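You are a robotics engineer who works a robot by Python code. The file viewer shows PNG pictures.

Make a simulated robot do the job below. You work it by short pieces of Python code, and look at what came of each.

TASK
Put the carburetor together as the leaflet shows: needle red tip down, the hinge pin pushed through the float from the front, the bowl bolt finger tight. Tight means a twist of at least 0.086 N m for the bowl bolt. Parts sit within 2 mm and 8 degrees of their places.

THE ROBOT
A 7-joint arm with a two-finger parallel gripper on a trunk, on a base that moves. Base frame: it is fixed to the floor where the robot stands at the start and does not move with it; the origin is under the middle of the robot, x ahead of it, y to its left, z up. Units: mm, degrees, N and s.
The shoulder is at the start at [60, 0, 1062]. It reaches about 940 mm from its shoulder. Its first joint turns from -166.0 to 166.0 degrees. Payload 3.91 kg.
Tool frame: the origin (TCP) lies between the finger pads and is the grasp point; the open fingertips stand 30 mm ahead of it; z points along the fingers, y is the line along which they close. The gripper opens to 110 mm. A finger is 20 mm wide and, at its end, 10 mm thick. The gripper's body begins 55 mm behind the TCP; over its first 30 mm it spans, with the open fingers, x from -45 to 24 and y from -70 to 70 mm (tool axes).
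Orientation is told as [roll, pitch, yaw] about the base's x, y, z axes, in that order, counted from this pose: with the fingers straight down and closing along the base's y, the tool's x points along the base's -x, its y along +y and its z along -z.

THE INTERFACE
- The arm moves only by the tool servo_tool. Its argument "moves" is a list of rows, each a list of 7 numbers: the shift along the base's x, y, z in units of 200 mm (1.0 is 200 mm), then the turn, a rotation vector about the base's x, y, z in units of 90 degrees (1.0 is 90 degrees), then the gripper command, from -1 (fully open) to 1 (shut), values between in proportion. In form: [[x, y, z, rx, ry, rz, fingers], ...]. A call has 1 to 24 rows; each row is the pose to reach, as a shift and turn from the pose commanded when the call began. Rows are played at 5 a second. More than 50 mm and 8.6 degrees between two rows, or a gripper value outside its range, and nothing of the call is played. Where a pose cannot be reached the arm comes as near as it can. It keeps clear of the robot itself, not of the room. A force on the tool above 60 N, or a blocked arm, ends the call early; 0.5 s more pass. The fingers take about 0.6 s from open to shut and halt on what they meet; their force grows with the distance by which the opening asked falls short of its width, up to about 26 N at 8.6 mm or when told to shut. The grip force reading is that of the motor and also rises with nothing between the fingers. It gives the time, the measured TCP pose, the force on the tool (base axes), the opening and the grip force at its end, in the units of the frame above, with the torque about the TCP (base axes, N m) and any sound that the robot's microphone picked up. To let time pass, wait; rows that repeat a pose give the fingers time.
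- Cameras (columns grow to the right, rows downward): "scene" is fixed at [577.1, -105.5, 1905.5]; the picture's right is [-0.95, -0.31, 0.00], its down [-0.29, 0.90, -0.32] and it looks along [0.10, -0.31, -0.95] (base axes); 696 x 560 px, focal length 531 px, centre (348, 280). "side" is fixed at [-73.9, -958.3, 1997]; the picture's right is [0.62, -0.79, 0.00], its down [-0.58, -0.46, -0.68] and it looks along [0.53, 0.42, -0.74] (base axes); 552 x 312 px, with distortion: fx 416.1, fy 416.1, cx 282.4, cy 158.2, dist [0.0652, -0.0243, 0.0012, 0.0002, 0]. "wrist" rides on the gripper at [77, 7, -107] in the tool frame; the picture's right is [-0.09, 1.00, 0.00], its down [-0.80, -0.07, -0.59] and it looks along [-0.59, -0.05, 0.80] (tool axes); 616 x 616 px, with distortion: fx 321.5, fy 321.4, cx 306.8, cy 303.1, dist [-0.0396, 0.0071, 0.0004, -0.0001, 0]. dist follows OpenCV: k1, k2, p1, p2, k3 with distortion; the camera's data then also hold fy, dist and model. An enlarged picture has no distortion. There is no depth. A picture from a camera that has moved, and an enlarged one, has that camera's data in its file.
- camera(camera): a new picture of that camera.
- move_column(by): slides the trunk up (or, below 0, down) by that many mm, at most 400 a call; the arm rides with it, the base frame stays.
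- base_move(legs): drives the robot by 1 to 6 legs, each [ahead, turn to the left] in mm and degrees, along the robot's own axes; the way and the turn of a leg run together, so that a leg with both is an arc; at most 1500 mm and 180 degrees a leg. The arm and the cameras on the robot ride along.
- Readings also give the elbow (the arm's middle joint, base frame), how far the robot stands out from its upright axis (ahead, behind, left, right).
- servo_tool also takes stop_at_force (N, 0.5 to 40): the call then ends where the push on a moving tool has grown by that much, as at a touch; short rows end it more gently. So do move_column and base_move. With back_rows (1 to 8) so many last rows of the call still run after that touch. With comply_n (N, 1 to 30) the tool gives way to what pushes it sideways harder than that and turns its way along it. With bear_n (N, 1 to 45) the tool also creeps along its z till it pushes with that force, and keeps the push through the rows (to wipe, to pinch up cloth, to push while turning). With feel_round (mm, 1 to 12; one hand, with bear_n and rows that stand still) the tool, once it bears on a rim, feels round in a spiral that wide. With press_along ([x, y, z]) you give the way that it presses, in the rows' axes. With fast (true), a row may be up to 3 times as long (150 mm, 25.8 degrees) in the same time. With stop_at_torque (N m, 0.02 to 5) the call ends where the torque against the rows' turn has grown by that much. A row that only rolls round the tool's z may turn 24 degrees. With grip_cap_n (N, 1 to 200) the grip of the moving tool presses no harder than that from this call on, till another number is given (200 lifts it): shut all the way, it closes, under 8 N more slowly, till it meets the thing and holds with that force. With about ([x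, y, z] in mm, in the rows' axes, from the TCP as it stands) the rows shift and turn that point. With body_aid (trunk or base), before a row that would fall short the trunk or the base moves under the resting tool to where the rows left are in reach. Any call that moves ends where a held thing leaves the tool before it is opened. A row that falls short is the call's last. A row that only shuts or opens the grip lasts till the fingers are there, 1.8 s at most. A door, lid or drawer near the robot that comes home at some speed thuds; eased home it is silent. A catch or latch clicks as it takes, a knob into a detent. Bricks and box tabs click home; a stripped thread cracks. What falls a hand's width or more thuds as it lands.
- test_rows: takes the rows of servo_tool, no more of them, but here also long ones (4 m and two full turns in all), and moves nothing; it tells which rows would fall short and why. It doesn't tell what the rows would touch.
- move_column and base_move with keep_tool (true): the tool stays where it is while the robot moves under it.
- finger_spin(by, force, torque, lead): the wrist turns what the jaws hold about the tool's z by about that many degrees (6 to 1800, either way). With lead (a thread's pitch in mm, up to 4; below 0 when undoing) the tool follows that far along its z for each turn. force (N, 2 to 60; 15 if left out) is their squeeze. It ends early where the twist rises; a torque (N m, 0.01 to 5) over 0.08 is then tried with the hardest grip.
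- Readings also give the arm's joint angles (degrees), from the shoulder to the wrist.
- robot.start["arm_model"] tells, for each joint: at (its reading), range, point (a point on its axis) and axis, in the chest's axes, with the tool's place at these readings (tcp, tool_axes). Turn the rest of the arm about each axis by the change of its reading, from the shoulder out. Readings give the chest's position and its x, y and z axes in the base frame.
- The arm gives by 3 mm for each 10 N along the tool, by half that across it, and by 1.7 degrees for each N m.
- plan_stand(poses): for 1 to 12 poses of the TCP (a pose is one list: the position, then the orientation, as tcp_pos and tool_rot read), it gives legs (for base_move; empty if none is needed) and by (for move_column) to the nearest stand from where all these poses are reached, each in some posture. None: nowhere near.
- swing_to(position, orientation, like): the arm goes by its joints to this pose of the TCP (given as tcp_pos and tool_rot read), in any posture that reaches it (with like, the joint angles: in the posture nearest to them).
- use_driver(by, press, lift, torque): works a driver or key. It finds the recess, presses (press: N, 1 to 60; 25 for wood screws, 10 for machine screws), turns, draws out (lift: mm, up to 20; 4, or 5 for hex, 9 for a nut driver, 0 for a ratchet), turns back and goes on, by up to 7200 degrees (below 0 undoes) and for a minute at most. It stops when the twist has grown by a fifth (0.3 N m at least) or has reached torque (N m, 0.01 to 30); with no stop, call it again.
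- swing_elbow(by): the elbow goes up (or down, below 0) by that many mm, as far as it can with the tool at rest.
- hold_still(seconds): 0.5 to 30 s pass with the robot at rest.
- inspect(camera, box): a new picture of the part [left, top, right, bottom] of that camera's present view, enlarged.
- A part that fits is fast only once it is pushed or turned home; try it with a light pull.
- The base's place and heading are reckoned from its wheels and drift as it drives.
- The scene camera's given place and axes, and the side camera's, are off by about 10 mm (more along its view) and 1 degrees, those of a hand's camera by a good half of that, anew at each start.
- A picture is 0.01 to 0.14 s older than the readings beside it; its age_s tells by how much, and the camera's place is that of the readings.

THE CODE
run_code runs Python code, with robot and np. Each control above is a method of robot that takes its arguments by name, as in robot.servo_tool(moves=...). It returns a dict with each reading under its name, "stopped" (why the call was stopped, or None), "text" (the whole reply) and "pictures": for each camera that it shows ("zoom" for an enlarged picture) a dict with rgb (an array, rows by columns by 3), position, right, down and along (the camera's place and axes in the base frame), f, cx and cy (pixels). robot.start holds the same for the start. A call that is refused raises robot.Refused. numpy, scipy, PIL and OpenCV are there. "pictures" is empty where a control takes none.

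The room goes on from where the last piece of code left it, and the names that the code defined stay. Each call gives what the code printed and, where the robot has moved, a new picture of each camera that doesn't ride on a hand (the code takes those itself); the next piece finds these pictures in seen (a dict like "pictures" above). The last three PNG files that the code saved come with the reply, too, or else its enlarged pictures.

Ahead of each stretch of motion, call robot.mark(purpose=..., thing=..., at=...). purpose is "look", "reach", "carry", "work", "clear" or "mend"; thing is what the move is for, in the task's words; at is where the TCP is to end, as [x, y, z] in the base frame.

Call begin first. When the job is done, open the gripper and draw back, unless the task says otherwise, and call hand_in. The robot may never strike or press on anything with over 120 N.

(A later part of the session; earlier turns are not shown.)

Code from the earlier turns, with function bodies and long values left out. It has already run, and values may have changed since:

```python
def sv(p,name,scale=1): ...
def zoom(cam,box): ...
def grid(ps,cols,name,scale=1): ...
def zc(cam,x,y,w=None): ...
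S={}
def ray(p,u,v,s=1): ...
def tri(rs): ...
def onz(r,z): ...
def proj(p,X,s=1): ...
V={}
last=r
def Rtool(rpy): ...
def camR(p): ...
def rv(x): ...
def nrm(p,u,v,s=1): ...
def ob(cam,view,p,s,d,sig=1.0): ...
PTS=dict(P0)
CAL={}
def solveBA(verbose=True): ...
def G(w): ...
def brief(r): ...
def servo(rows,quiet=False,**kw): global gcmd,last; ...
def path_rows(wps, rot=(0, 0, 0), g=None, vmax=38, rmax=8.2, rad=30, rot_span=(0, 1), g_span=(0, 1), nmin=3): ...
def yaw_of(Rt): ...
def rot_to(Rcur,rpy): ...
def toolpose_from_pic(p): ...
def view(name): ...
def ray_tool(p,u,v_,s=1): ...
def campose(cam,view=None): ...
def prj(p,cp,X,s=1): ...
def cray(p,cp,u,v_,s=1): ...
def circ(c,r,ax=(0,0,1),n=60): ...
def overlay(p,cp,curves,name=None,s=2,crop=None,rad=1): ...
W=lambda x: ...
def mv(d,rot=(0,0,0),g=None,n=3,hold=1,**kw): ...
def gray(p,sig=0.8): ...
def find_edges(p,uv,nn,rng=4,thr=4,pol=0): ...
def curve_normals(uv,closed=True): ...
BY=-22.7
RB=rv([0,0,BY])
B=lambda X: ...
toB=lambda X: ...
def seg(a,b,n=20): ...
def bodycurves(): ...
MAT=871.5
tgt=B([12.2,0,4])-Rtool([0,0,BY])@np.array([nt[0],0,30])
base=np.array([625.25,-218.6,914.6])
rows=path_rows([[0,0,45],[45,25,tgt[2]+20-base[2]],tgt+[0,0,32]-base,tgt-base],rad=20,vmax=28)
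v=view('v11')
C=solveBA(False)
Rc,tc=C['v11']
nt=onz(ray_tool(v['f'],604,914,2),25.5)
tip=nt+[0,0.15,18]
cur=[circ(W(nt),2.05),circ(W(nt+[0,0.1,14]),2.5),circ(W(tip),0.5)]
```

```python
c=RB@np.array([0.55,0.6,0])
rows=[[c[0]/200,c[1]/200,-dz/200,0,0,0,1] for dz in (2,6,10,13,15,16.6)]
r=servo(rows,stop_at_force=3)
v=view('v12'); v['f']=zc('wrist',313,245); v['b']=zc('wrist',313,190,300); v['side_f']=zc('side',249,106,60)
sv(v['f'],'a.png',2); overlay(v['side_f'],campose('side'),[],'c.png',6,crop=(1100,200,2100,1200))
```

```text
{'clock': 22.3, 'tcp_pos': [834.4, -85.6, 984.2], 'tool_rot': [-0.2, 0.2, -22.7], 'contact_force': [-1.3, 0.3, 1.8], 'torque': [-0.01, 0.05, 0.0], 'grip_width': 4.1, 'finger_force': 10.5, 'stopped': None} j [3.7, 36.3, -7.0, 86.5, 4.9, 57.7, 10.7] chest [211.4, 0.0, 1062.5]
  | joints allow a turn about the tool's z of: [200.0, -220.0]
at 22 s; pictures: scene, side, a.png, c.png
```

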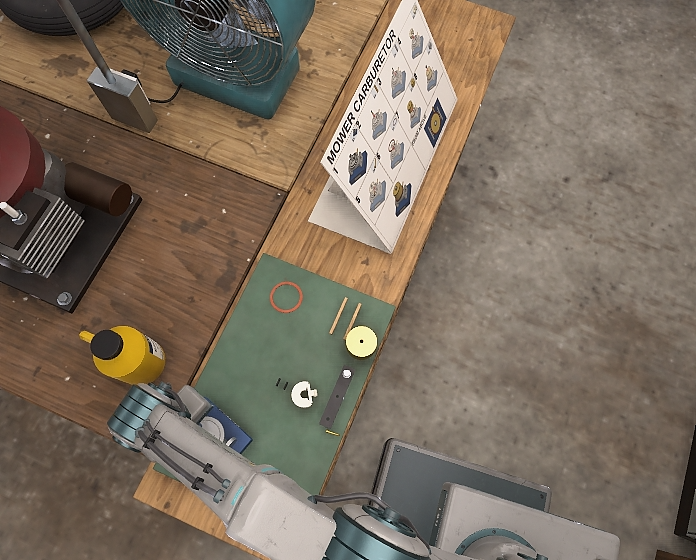

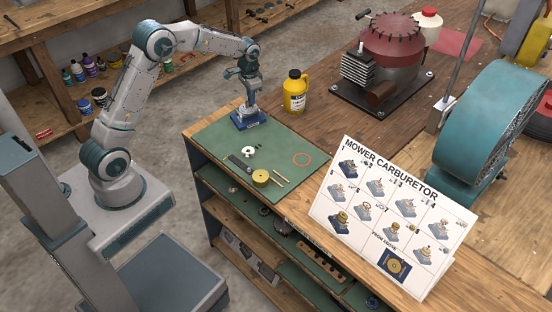

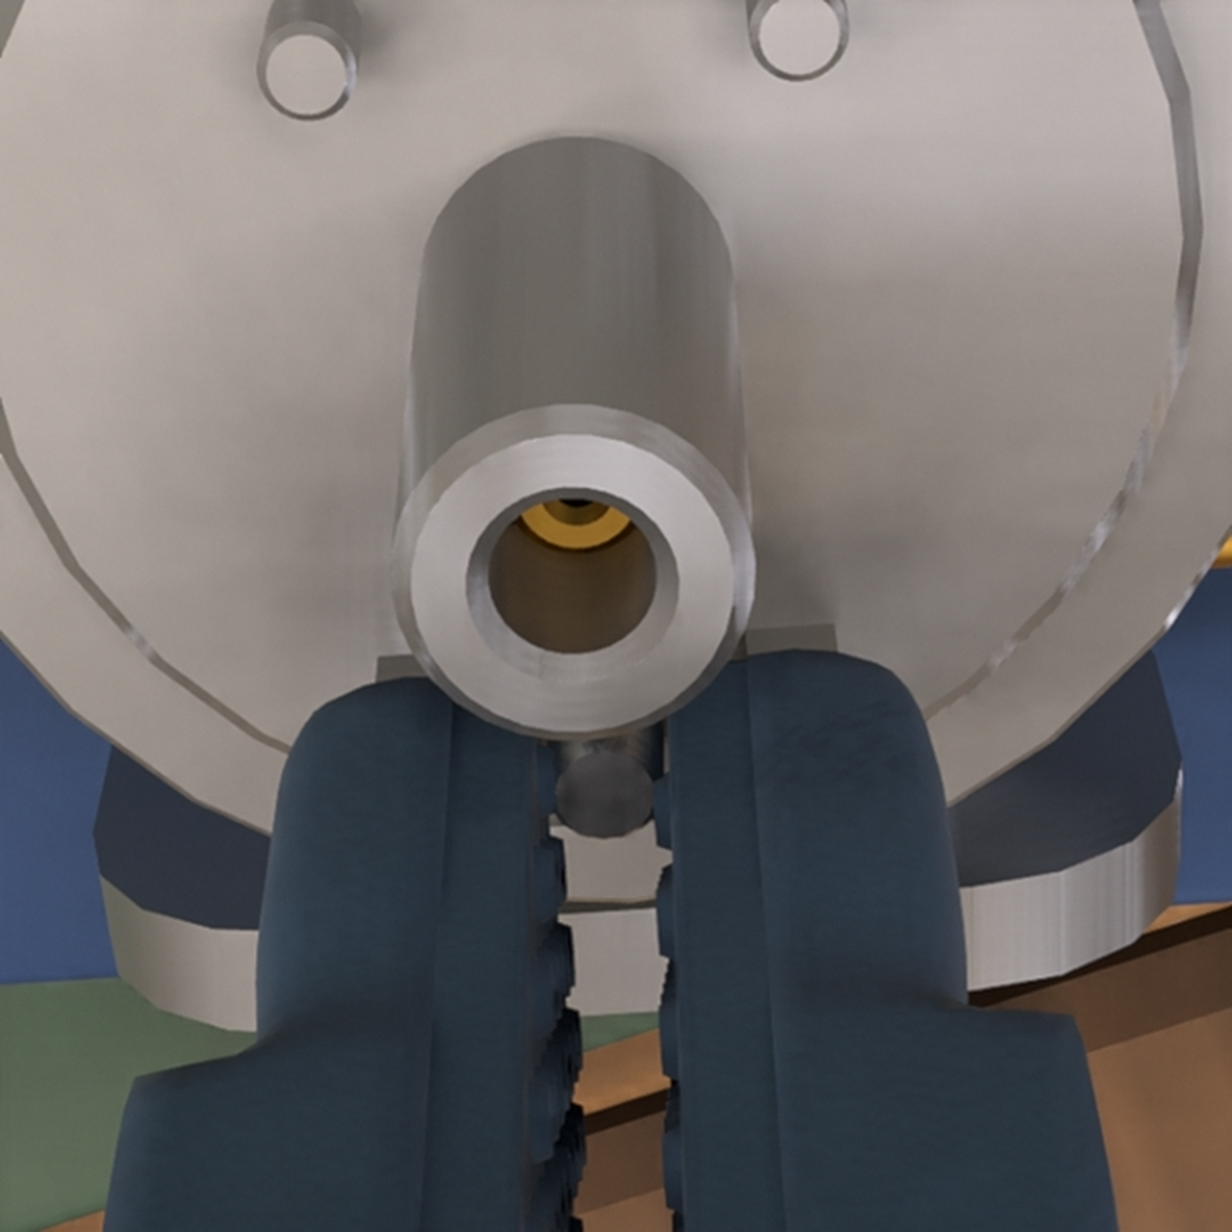

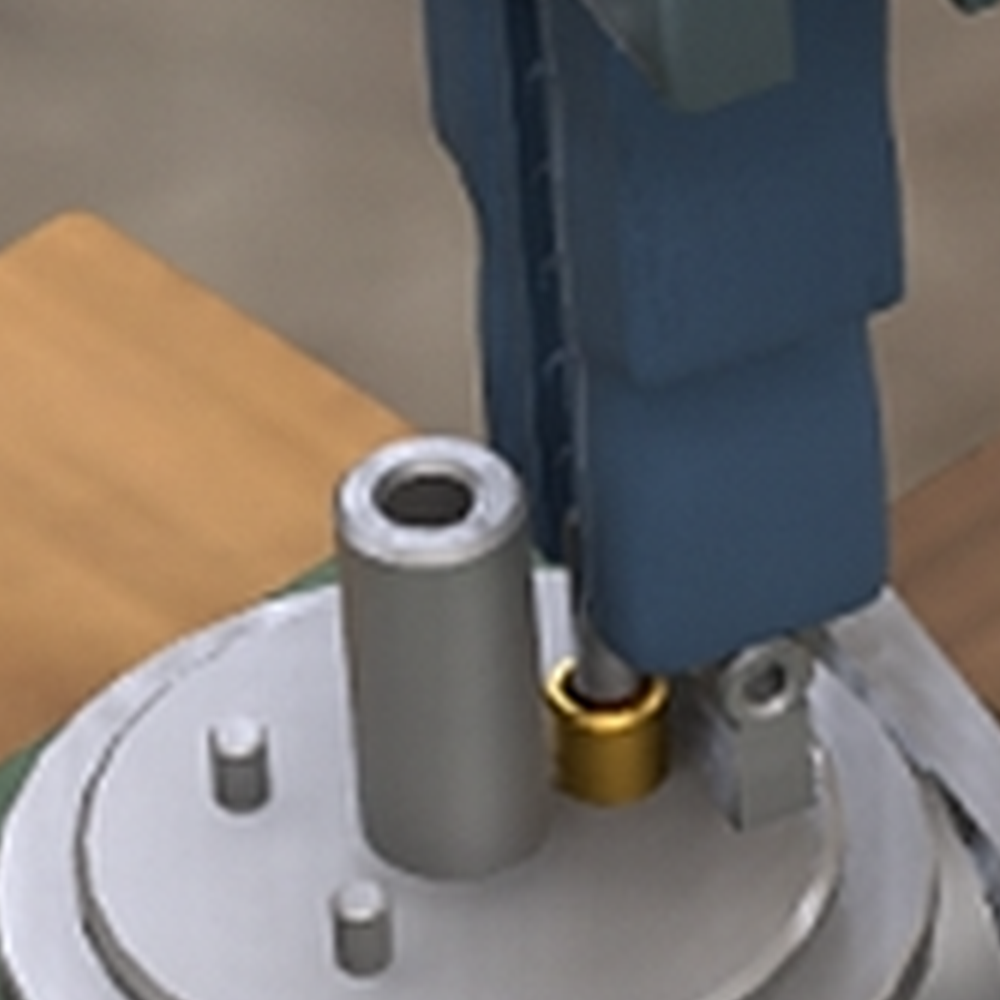

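```python
ob('wrist','v12',v['f'],2,{'post':(573.5,587),'stud1':(306,75),'stud2':(797,33)},1)
C=solveBA(False); Rc,tc=C['v12']; OB=PTS['post'].copy();print('tip in body',toB(W(tip)),'fingertip',toB(W([10,0,30])),tc-C['v11'][1])
robot.mark(purpose='clear',thing='needle',at=last['tcp_pos'])
r=servo([[0,0,0,0,0,0,G(18)]])
v=view('v13'); v['f']=zc('wrist',313,245); v['side_f']=zc('side',249,106,60)
sv(v['f'],'a.png',2)
```

```text
tip in body [ 12.87   0.27 -25.64] fingertip [  9.19   0.26 -12.13] [  1.51   0.48 -16.45]
{'clock': 22.9, 'tcp_pos': [833.5, -83.8, 982.4], 'tool_rot': [-0.2, 0.3, -22.7], 'contact_force': [0.2, 0.3, 1.2], 'torque': [0.01, 0.01, 0.01], 'grip_width': 18.3, 'finger_force': 0.1, 'stopped': None} j [3.6, 36.4, -7.0, 86.5, 4.9, 57.7, 10.7] chest [211.6, 0.0, 1062.4]
  | mean force: [-1.01, 0.02, 1.27]
  | joints allow a turn about the tool's z of: [200.0, -220.0]
at 23 s; pictures: scene, side, a.png
```

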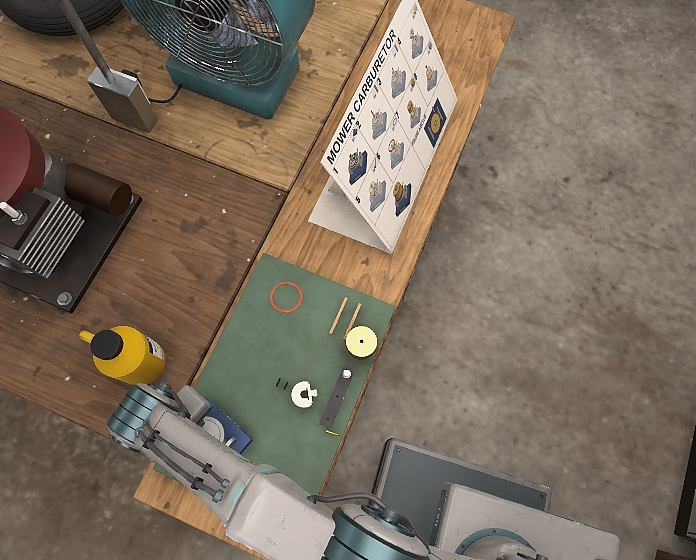

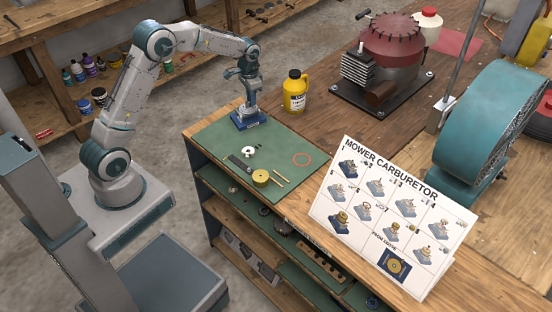

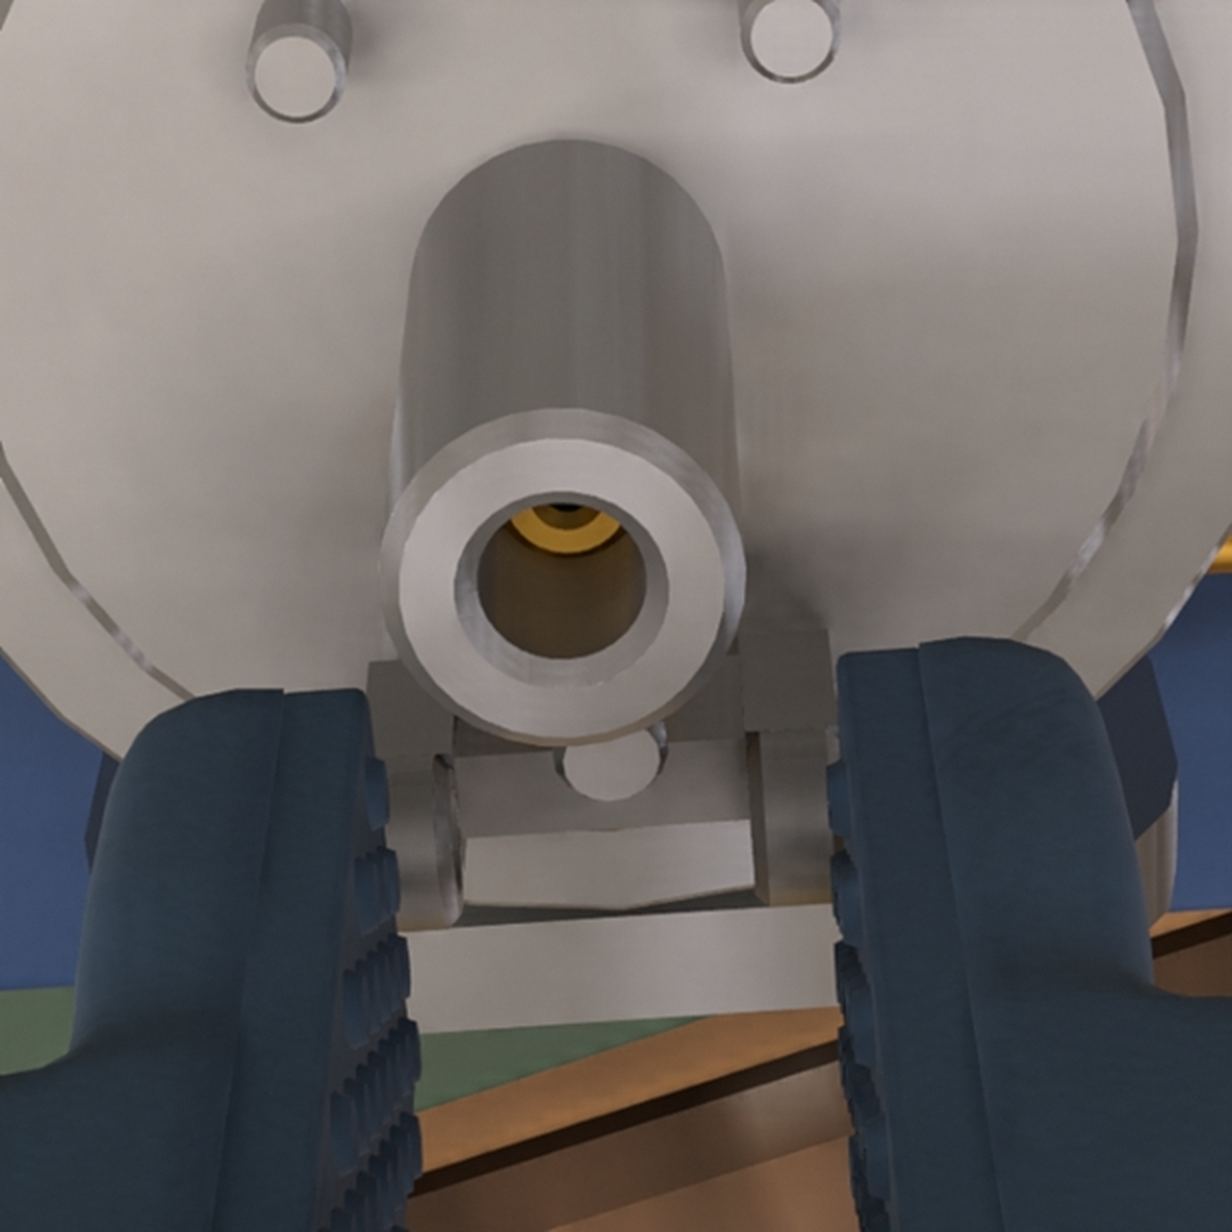

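```python
def tri2(*obs):
    return tri([cray(p,cp,u,w_,s) for p,cp,u,w_,s in obs])
c1=campose('wrist','v1');cs=campose('scene');cd=campose('side')
bL=tri2((V['v1']['parts'],c1,369,947,2),(S['sc_parts'],cs,549,291,2),(V['v0']['parts'],campose('wrist','v0'),368,667,1.5))
bR=tri2((V['v1']['parts'],c1,616,776,2),(S['sc_parts'],cs,590.5,556,2),(V['v2']['f'],campose('wrist','v2'),392,1006,2),(V['v9']['b'],campose('wrist','v9'),950,824,2))
tL=tri2((V['v1']['parts'],c1,422,846,2),(S['sc_parts'],cs,604,380,2));tR=tri2((V['v1']['parts'],c1,492,797,2),(S['sc_parts'],cs,615,454,2))
print(bL,bR,tL,tR)
dY=bL[0]-bR[0]; FY=np.degrees(np.arctan2(dY[1],dY[0]))-90; print('yaw',FY,np.linalg.norm(dY))
ztop=(bL[0][2]+bR[0][2])/2
RF=rv([0,0,FY]); OF=(bL[0]+bR[0])/2-RF@[13,0,0]
def arc(c,r,a0,a1,n=60):
    t=np.radians(np.linspace(a0,a1,n)); return np.array(c)+r*np.c_[np.cos(t),np.sin(t),0*t]
def floatcurves(R,O,xb=13,ro=24.2):
    T=lambda X:O+np.asarray(X)@R.T
    return [T(np.r_[arc([0,0,0],ro,60,300,90),arc([0,0,0],8,60,300,30)]),T(np.r_[arc([0,0,-14],ro,60,300,90),arc([0,0,-14],8,60,300,30)]),
      T(np.r_[circ([20,-6,-7.6],3.2,(0,1,0),30),circ([20,6,-7.6],3.2,(0,1,0),30)]),T(np.r_[seg([xb,-18,0],[xb,18,0]),seg([xb-4,-14,0],[xb-4,14,0])])]
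cur=floatcurves(RF,OF);print(OF,(PTS['barrel']-OF)@RF)
overlay(V['v1']['parts'],c1,cur,'a.png',4,crop=(680,1400,1680,2360));overlay(S['sc_parts'],cs,cur,'b.png',5,crop=(700,600,1700,1620));overlay(S['side_parts'],cd,cur,'c.png',8,crop=(2050,180,3150,1130))
```

```text
(array([ 676.12, -221.77,  886.71]), [np.float64(0.06944166218091315), np.float64(0.06103316711545468), np.float64(0.06307986813681689)]) (array([ 659.72, -189.84,  886.62]), [np.float64(0.3004455881878439), np.float64(0.18871373412525713), np.float64(0.12254528842388483), np.float64(0.07307438904342337)]) (array([ 665.26, -212.58,  886.92]), [np.float64(0.00272823980225339), np.float64(0.002728239802304345)]) (array([ 660.86, -203.8 ,  886.  ]), [np.float64(0.020266634768512617), np.float64(0.020266634768529152)])
yaw -152.8110007760131 35.89937509490602
[ 679.48 -199.86  886.67] [20.75 -0.19 -8.39]
at 23 s; pictures: a.png, b.png, c.png
```

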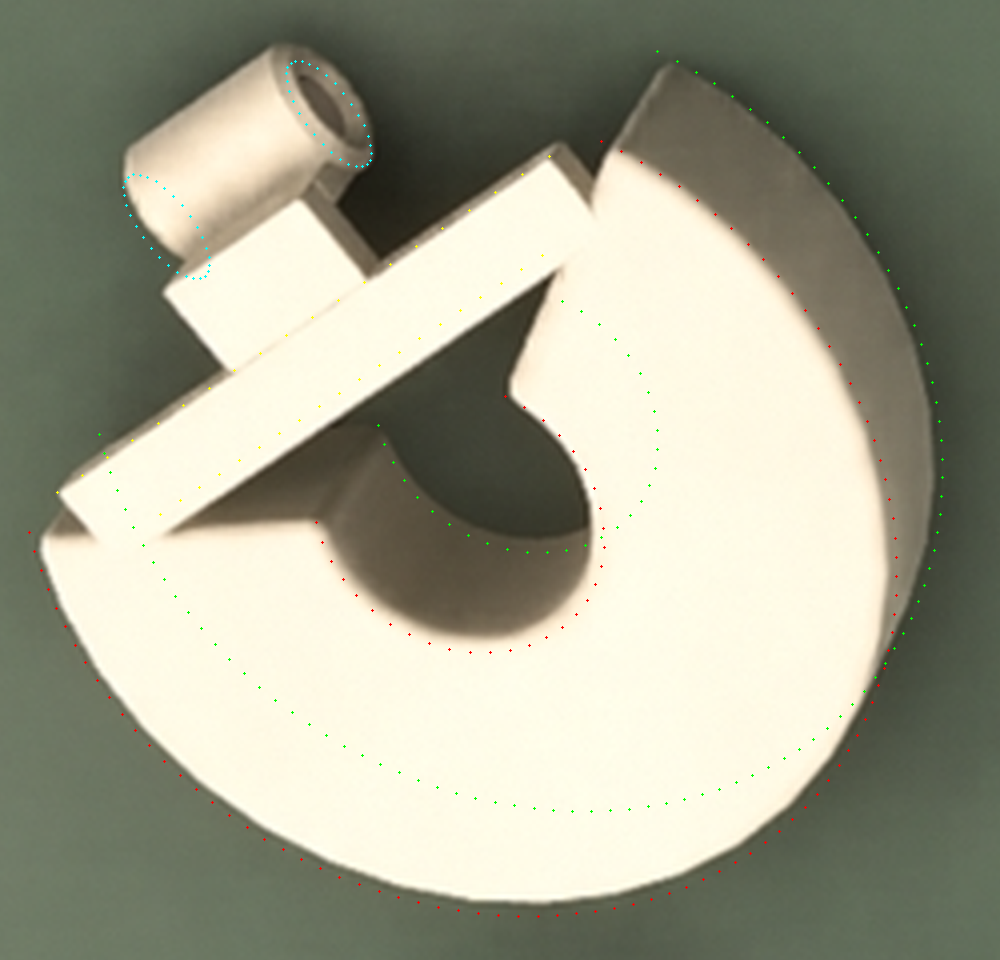

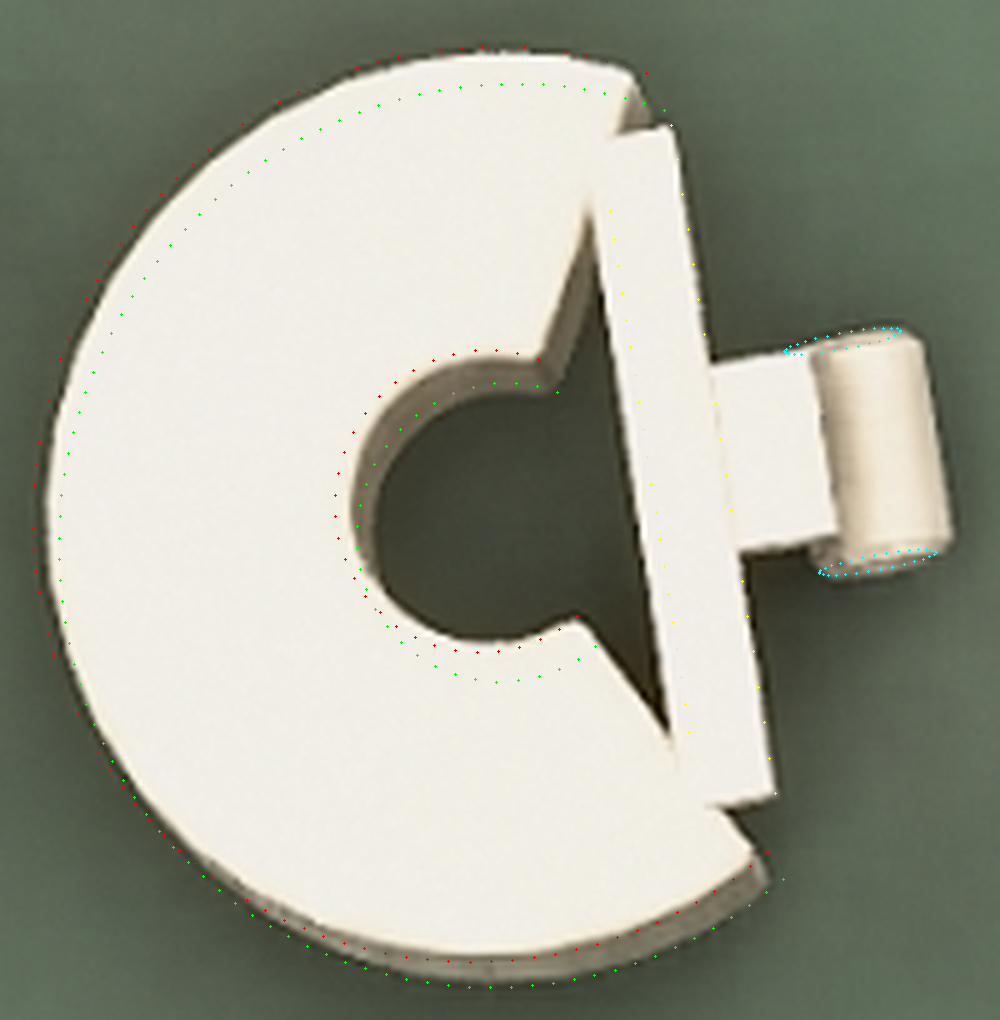

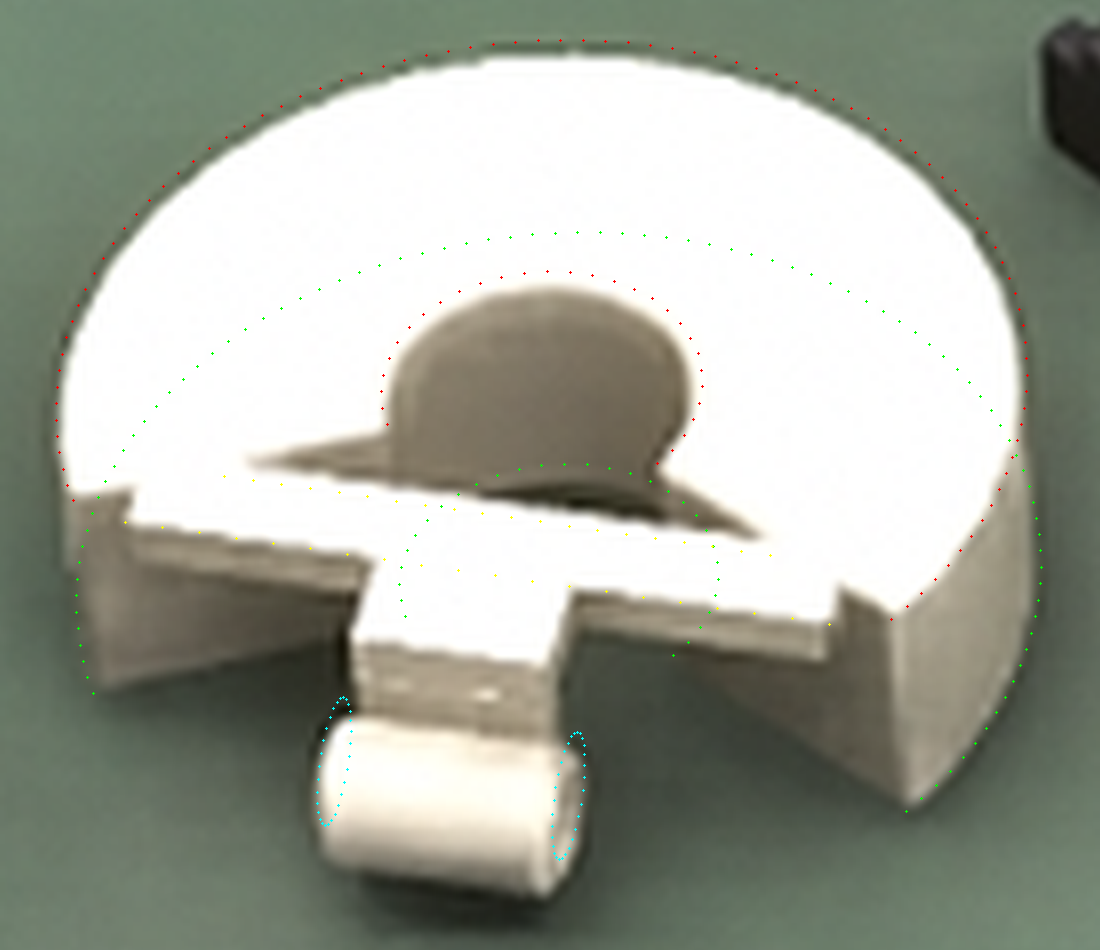

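```python
OF=OF+RF@[0.45,0,-0.15]
def floatcurves(R,O,xb=12.5,ro=23.8):
    T=lambda X:O+np.asarray(X)@R.T
    return [T(np.r_[arc([0,0,-0.3],ro,60,300,90),arc([0,0,-0.3],7.6,60,300,30)]),T(np.r_[arc([0,0,-14.6],ro,60,300,90),arc([0,0,-14.6],7.6,60,300,30)]),
      T(np.r_[circ([20.1,-5.5,-8.6],3.6,(0,1,0),30),circ([20.1,5.5,-8.6],3.6,(0,1,0),30)]),T(np.r_[seg([xb,-18,0],[xb,18,0]),seg([7.8,-14,0],[7.8,14,0]),seg([17.8,-5,0],[17.8,5,0],8)])]
print('rests',onz(cray(S['sc_parts'],cs,221,318,2),MAT+7),onz(cray(S['sc_parts'],cs,114,270,2),MAT+7),OF)
Rc,tc=CAL['v12']
tgt=OF+[0,0,20.5]
robot.mark(purpose='reach',thing='float',at=list(tgt))
rows=path_rows([[0,0,34],[-60,-45,34],tgt+[0,0,55]-tc,tgt-tc],[0,0,FY-BY],G(62),rad=17,vmax=30,rmax=8.5,rot_span=(0.1,0.87),g_span=(0.12,0.6));print(len(rows))
print(robot.test_rows(moves=rows)['text'])
r=servo(rows+[rows[-1]] if len(rows)<24 else rows)
v=view('v14'); v['f']=zc('wrist',313,265,150); v['b']=zc('wrist',313,230,360); v['side_f']=zc('side',246,155,60)
S['sc_body2']=zc('scene',202,436,60); S['side_body2']=zc('side',249,106,60)
sv(v['f'],'a.png',2); sv(S['sc_body2'],'b.png',1.5); overlay(S['side_body2'],campose('side'),[B(circ([12,0,-11],2.05))],'c.png',6,crop=(1100,400,2100,1200))
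```

```text
rests [ 718.52 -206.13  878.5 ] [ 734.6  -207.99  878.5 ] [ 679.08 -200.07  886.52]
23
every row is in reach
{'clock': 27.8, 'tcp_pos': [679.7, -200.7, 905.6], 'tool_rot': [-0.2, 0.4, -152.8], 'contact_force': [-0.6, -0.1, 0.3], 'torque': [-0.01, 0.0, -0.03], 'grip_width': 62.1, 'finger_force': 0.0, 'stopped': None} j [-0.9, 34.0, -33.9, 115.0, 30.0, 39.6, 100.4] chest [211.7, 0.0, 1062.4]
  | joints allow a turn about the tool's z of: [100.0, -350.0]
at 28 s; pictures: scene, side, a.png, b.png, c.png
```

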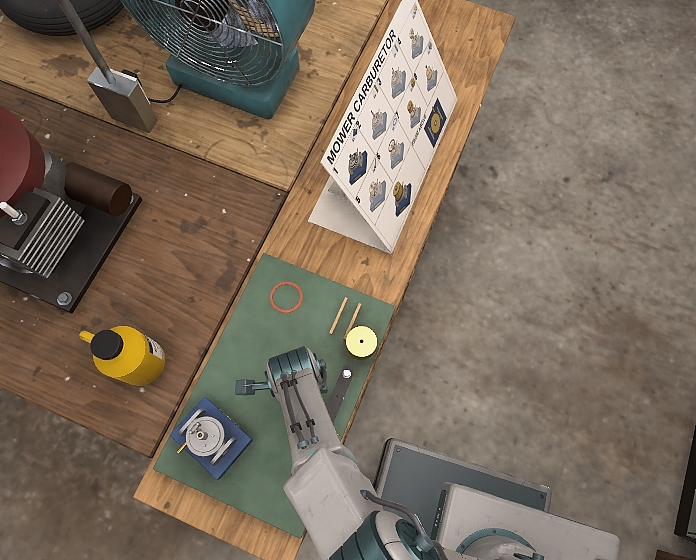

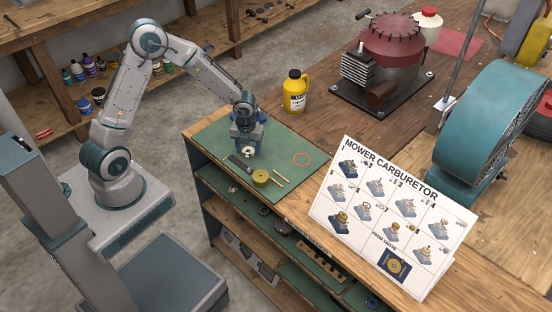

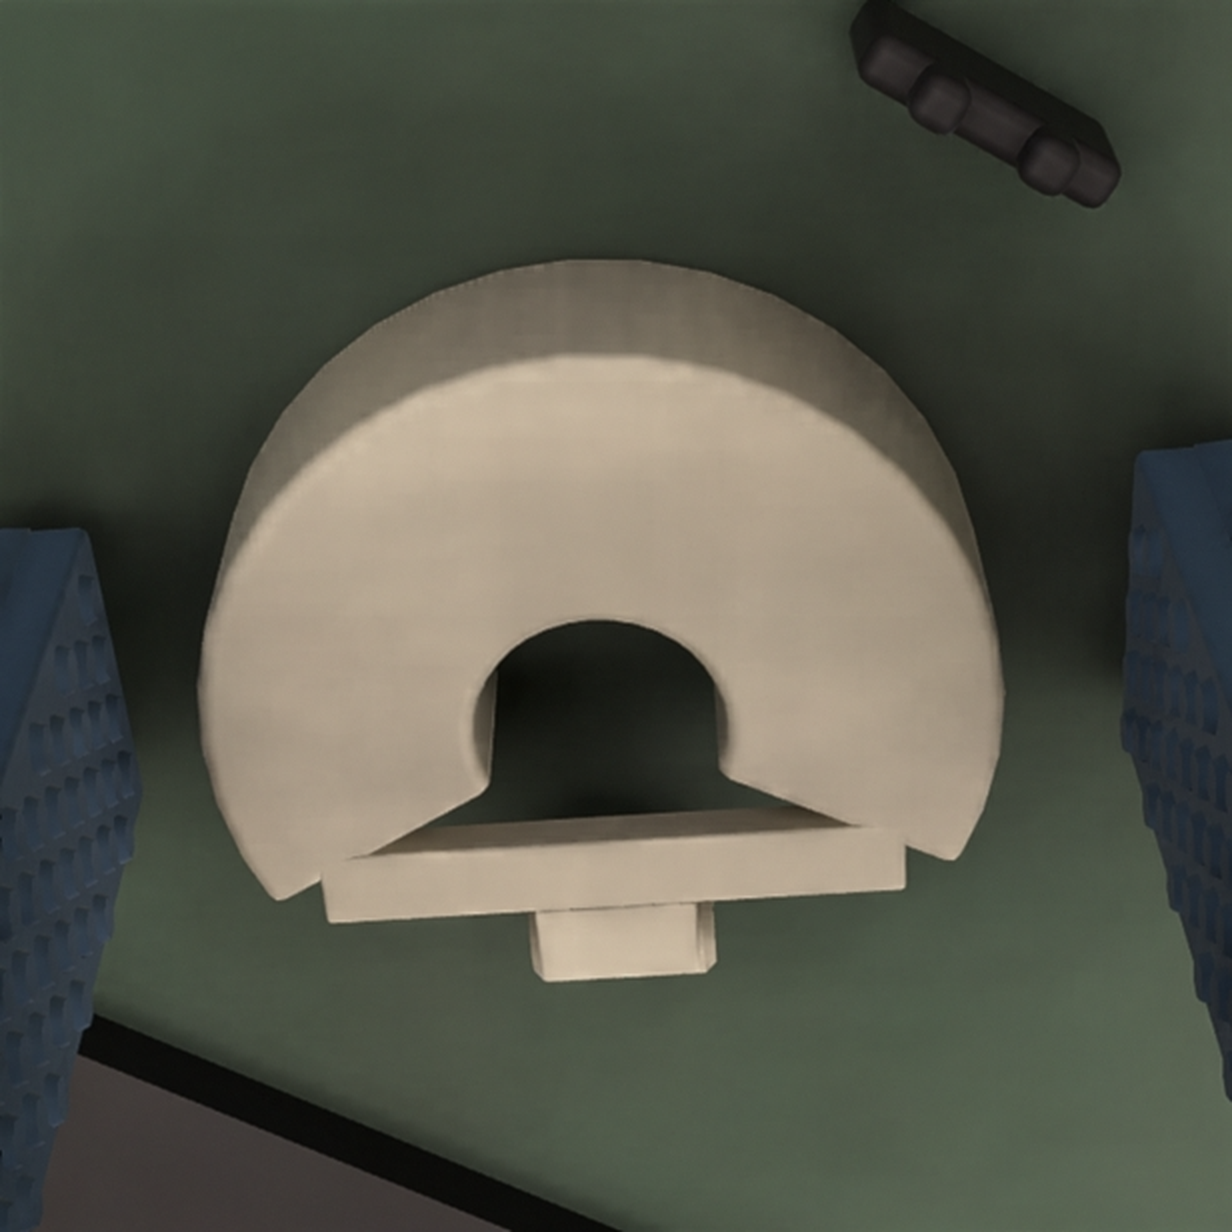

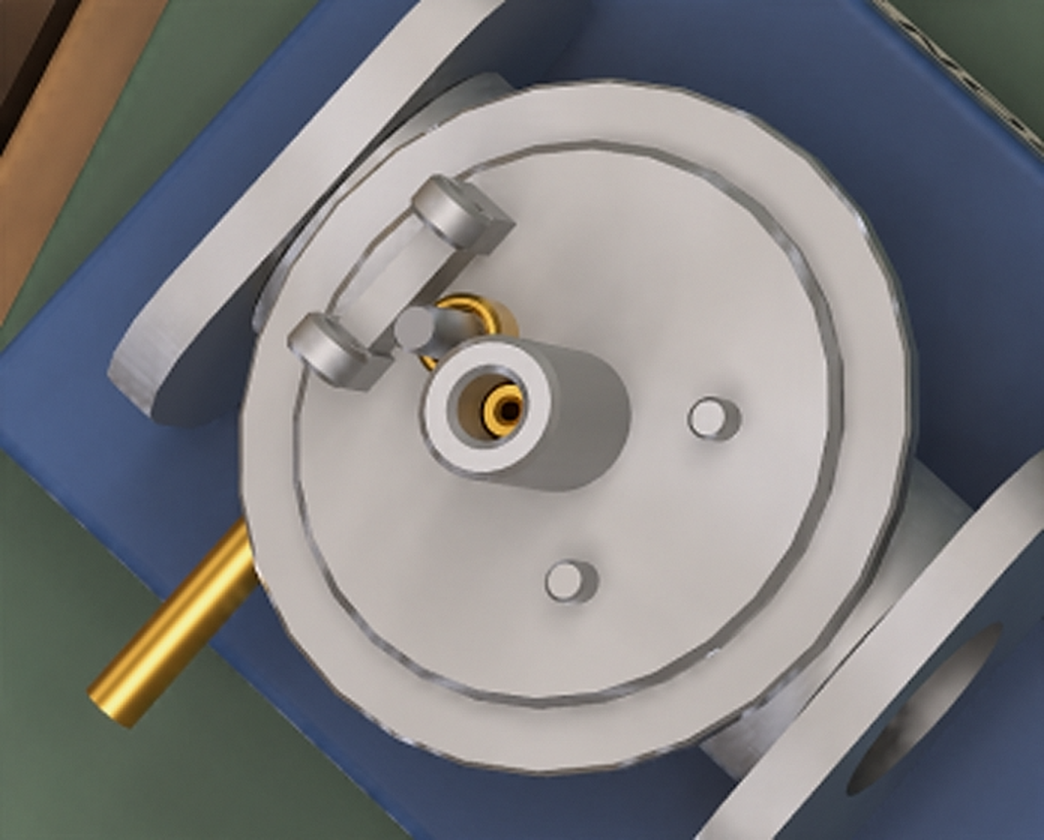

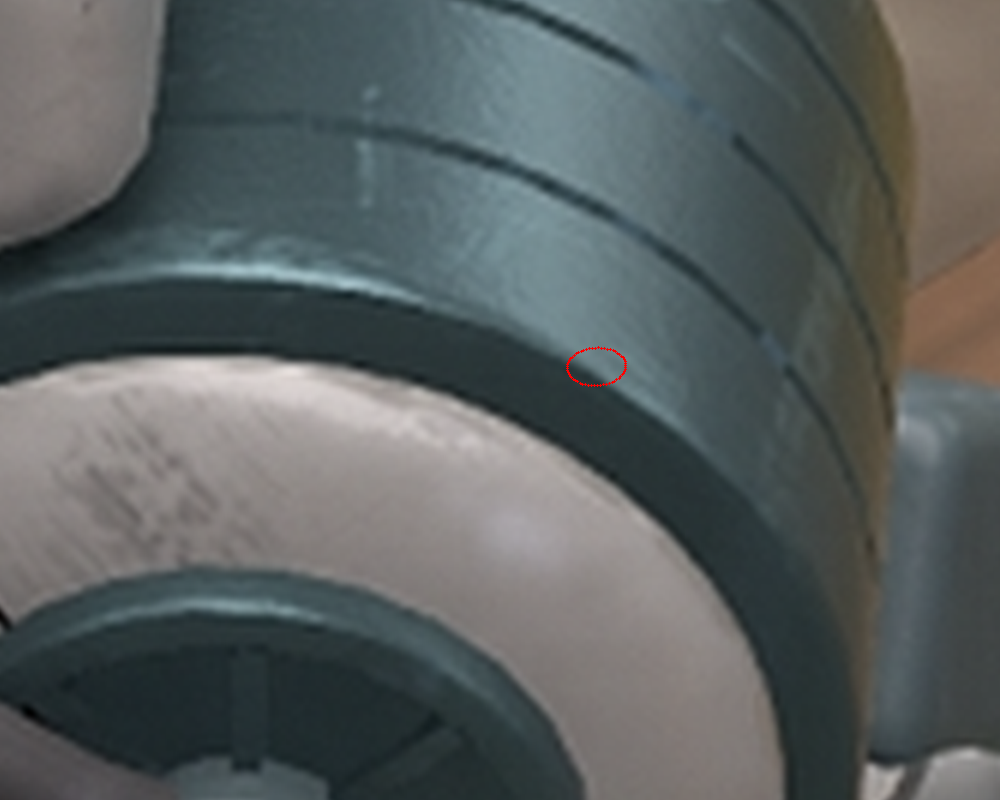

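```python
ob('wrist','v13',V['v13']['f'],2,{'post':(562,592),'stud1':(295,79),'stud2':(789,36),'F+-':(365,688),'F++':(835,657),'ndl':(610,758)},1)
ob('scene',None,S['sc_body2'],1.5,{'ndl':(413,327),'post':(488,407),'stud1':(708,417),'stud2':(564,580)},0.8)
PTS['ndl']=B([12,0,-11])
ob('wrist','v1',V['v1']['parts'],2,{'bL':(369,947),'bR':(616,776)},1);ob('scene',None,S['sc_parts'],2,{'bL':(549,291),'bR':(590.5,556)},1)
ob('side',None,S['side_parts'],8,{'bL':(2050+829,180+624),'bR':(2050+127,180+522)},1)
ob('wrist','v2',V['v2']['f'],2,{'bR':(392,1006)},1);ob('wrist','v9',V['v9']['b'],2,{'bR':(950,824)},1)
ob('wrist','v14',v['f'],2,{'bL':(905,888),'bR':(329,923),'F+-':(85,528),'F++':(1136,453),'F--':(142,797)},1)
PTS['bL']=bL[0];PTS['bR']=bR[0]
C=solveBA(False);OB=PTS['post'].copy()
print('needle top',toB(PTS['ndl']),C['v14'][1],yaw_of(C['v14'][0]),C['HE'][1],C['fg'])
sv(v['b'],'a.png',2);sv(v['side_f'],'b.png',2)
overlay(V['v13']['side_f'],campose('side'),[circ(PTS['ndl'],2.05)],'c.png',6,crop=(1100,400,2100,1200))
```

```text
needle top [ 13.6    0.85 -12.39] [ 679.84 -200.7   905.64] [  -0.22    0.32 -152.8 ] [  81.55    5.09 -112.74] [-0.41  0.65  0.  ]
at 28 s; pictures: a.png, b.png, c.png
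```

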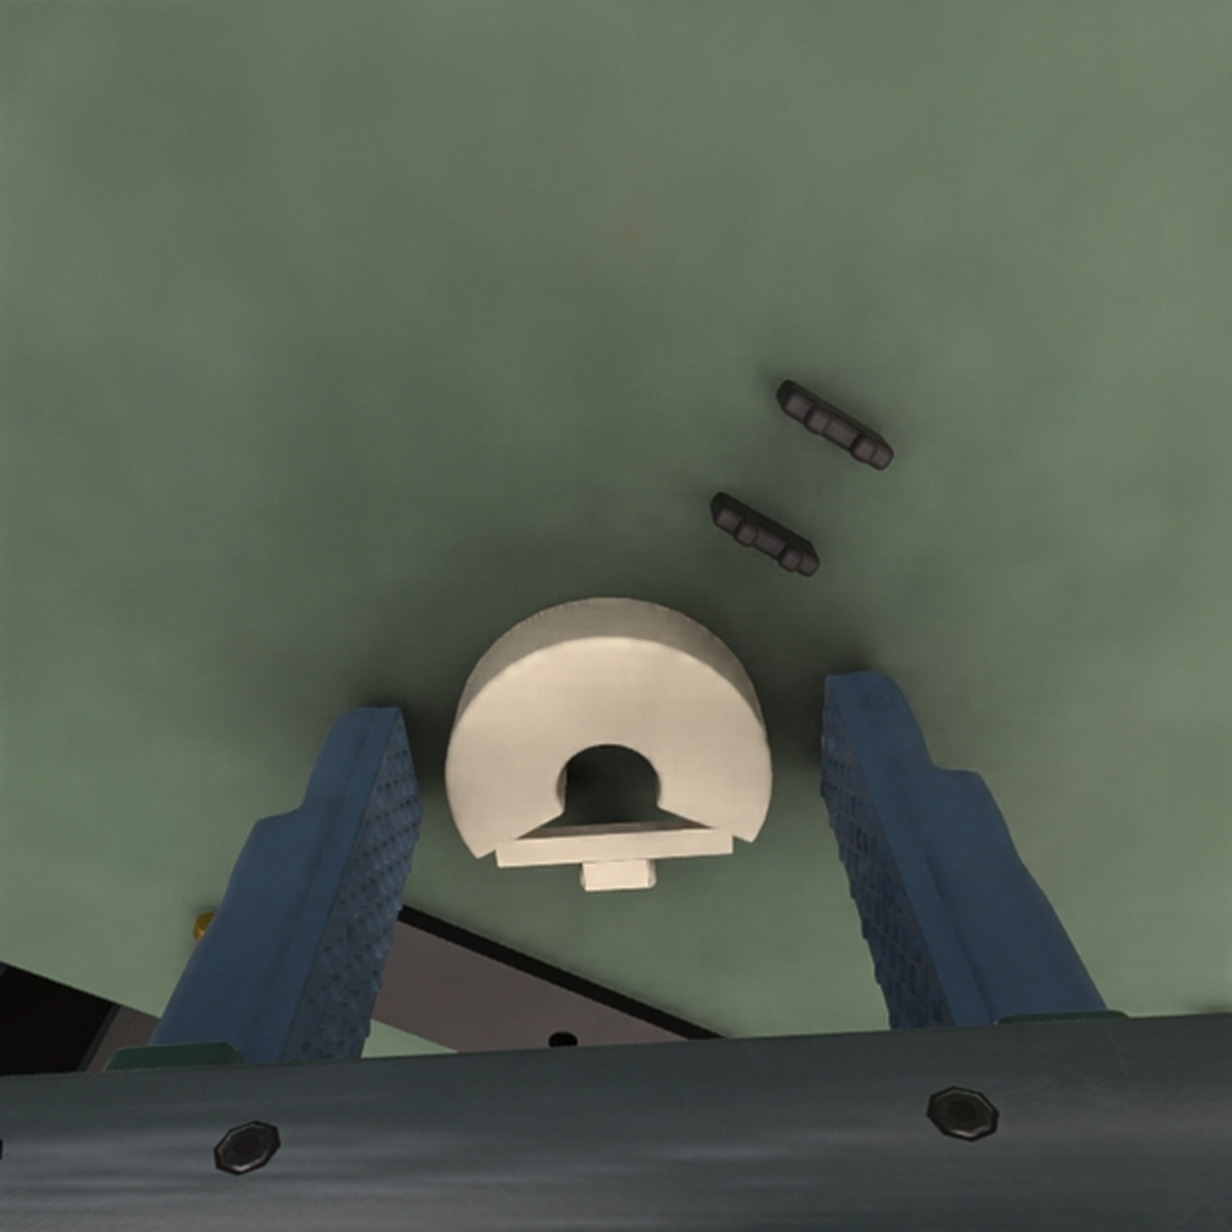

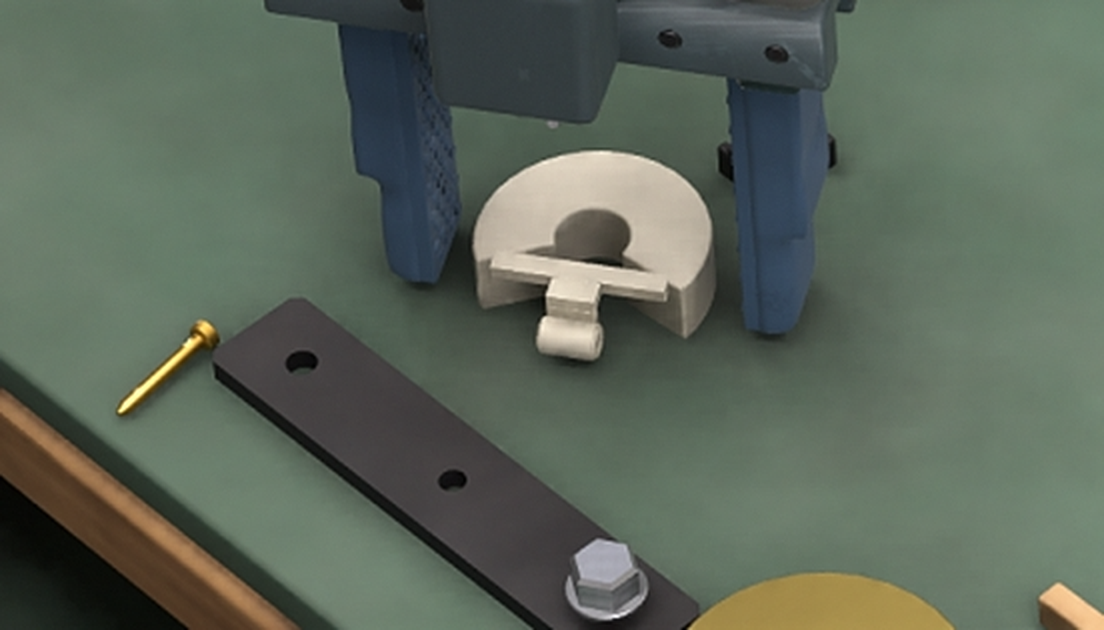

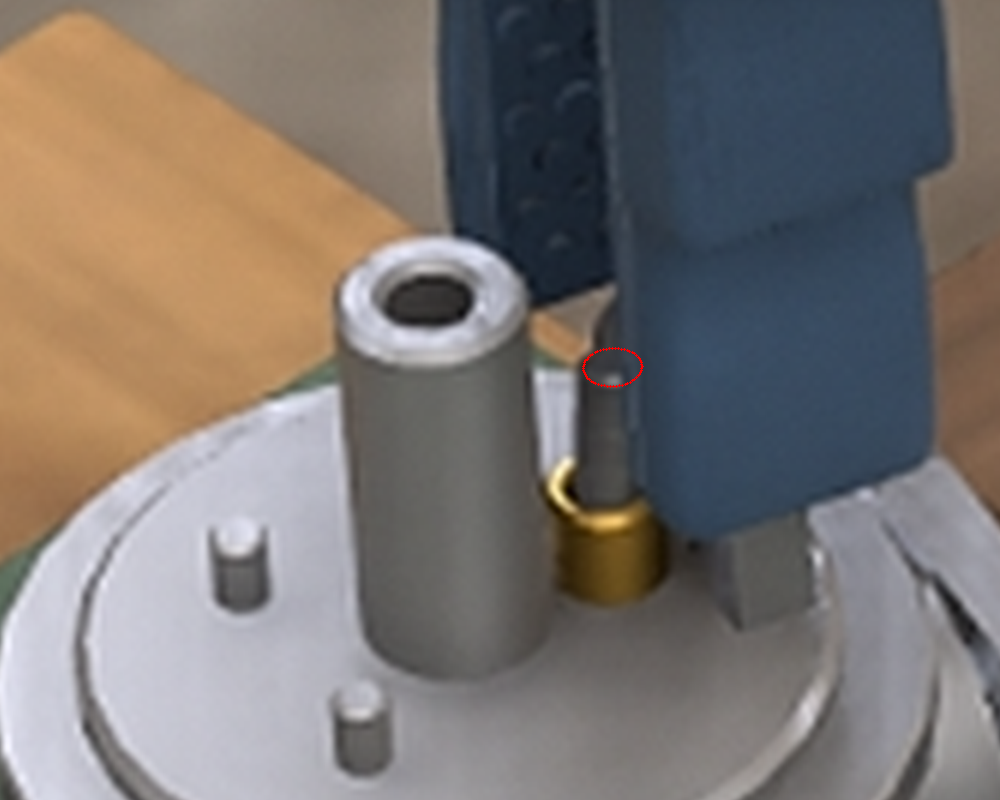

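```python
def zavg(cam,x,y,w,n=6):
    ps=[zc(cam,x,y,w) for _ in range(n)]; p=dict(ps[0]); p['rgb']=np.mean([np.asarray(q['rgb'],float) for q in ps],0); return p
cs=campose('scene');cd=campose('side')
pn=zavg('scene',198,432,20); print(pn['f'])
S['sc_ndl']=pn
def ndlcurves(top,low):
    top=np.array(top,float);low=np.array(low,float);a=(top-low)/np.linalg.norm(top-low)
    print('tilt',np.degrees(np.arccos(a[2])))
    return [B(circ(top,2.05,a,40)),B(np.r_[circ(top-0.5*a,2.5,a,40),circ(low,2.5,a,40)]),B(np.r_[circ([12,0,-22.2],4.0),circ([0,0,0],6.05),circ([0,0,0],4)])]
cur=ndlcurves([13.6,0.85,-12.4],[12.3,0.15,-22])
overlay(pn,cs,cur,'a.png',1.8); sv(pn,'b.png',1.8)
overlay(V['v13']['side_f'],cd,cur,'c.png',14,crop=(3600,1600,4300,2400))
```

```text
8499.0
tilt 8.743592411745798
at 28 s; pictures: a.png, b.png, c.png
```

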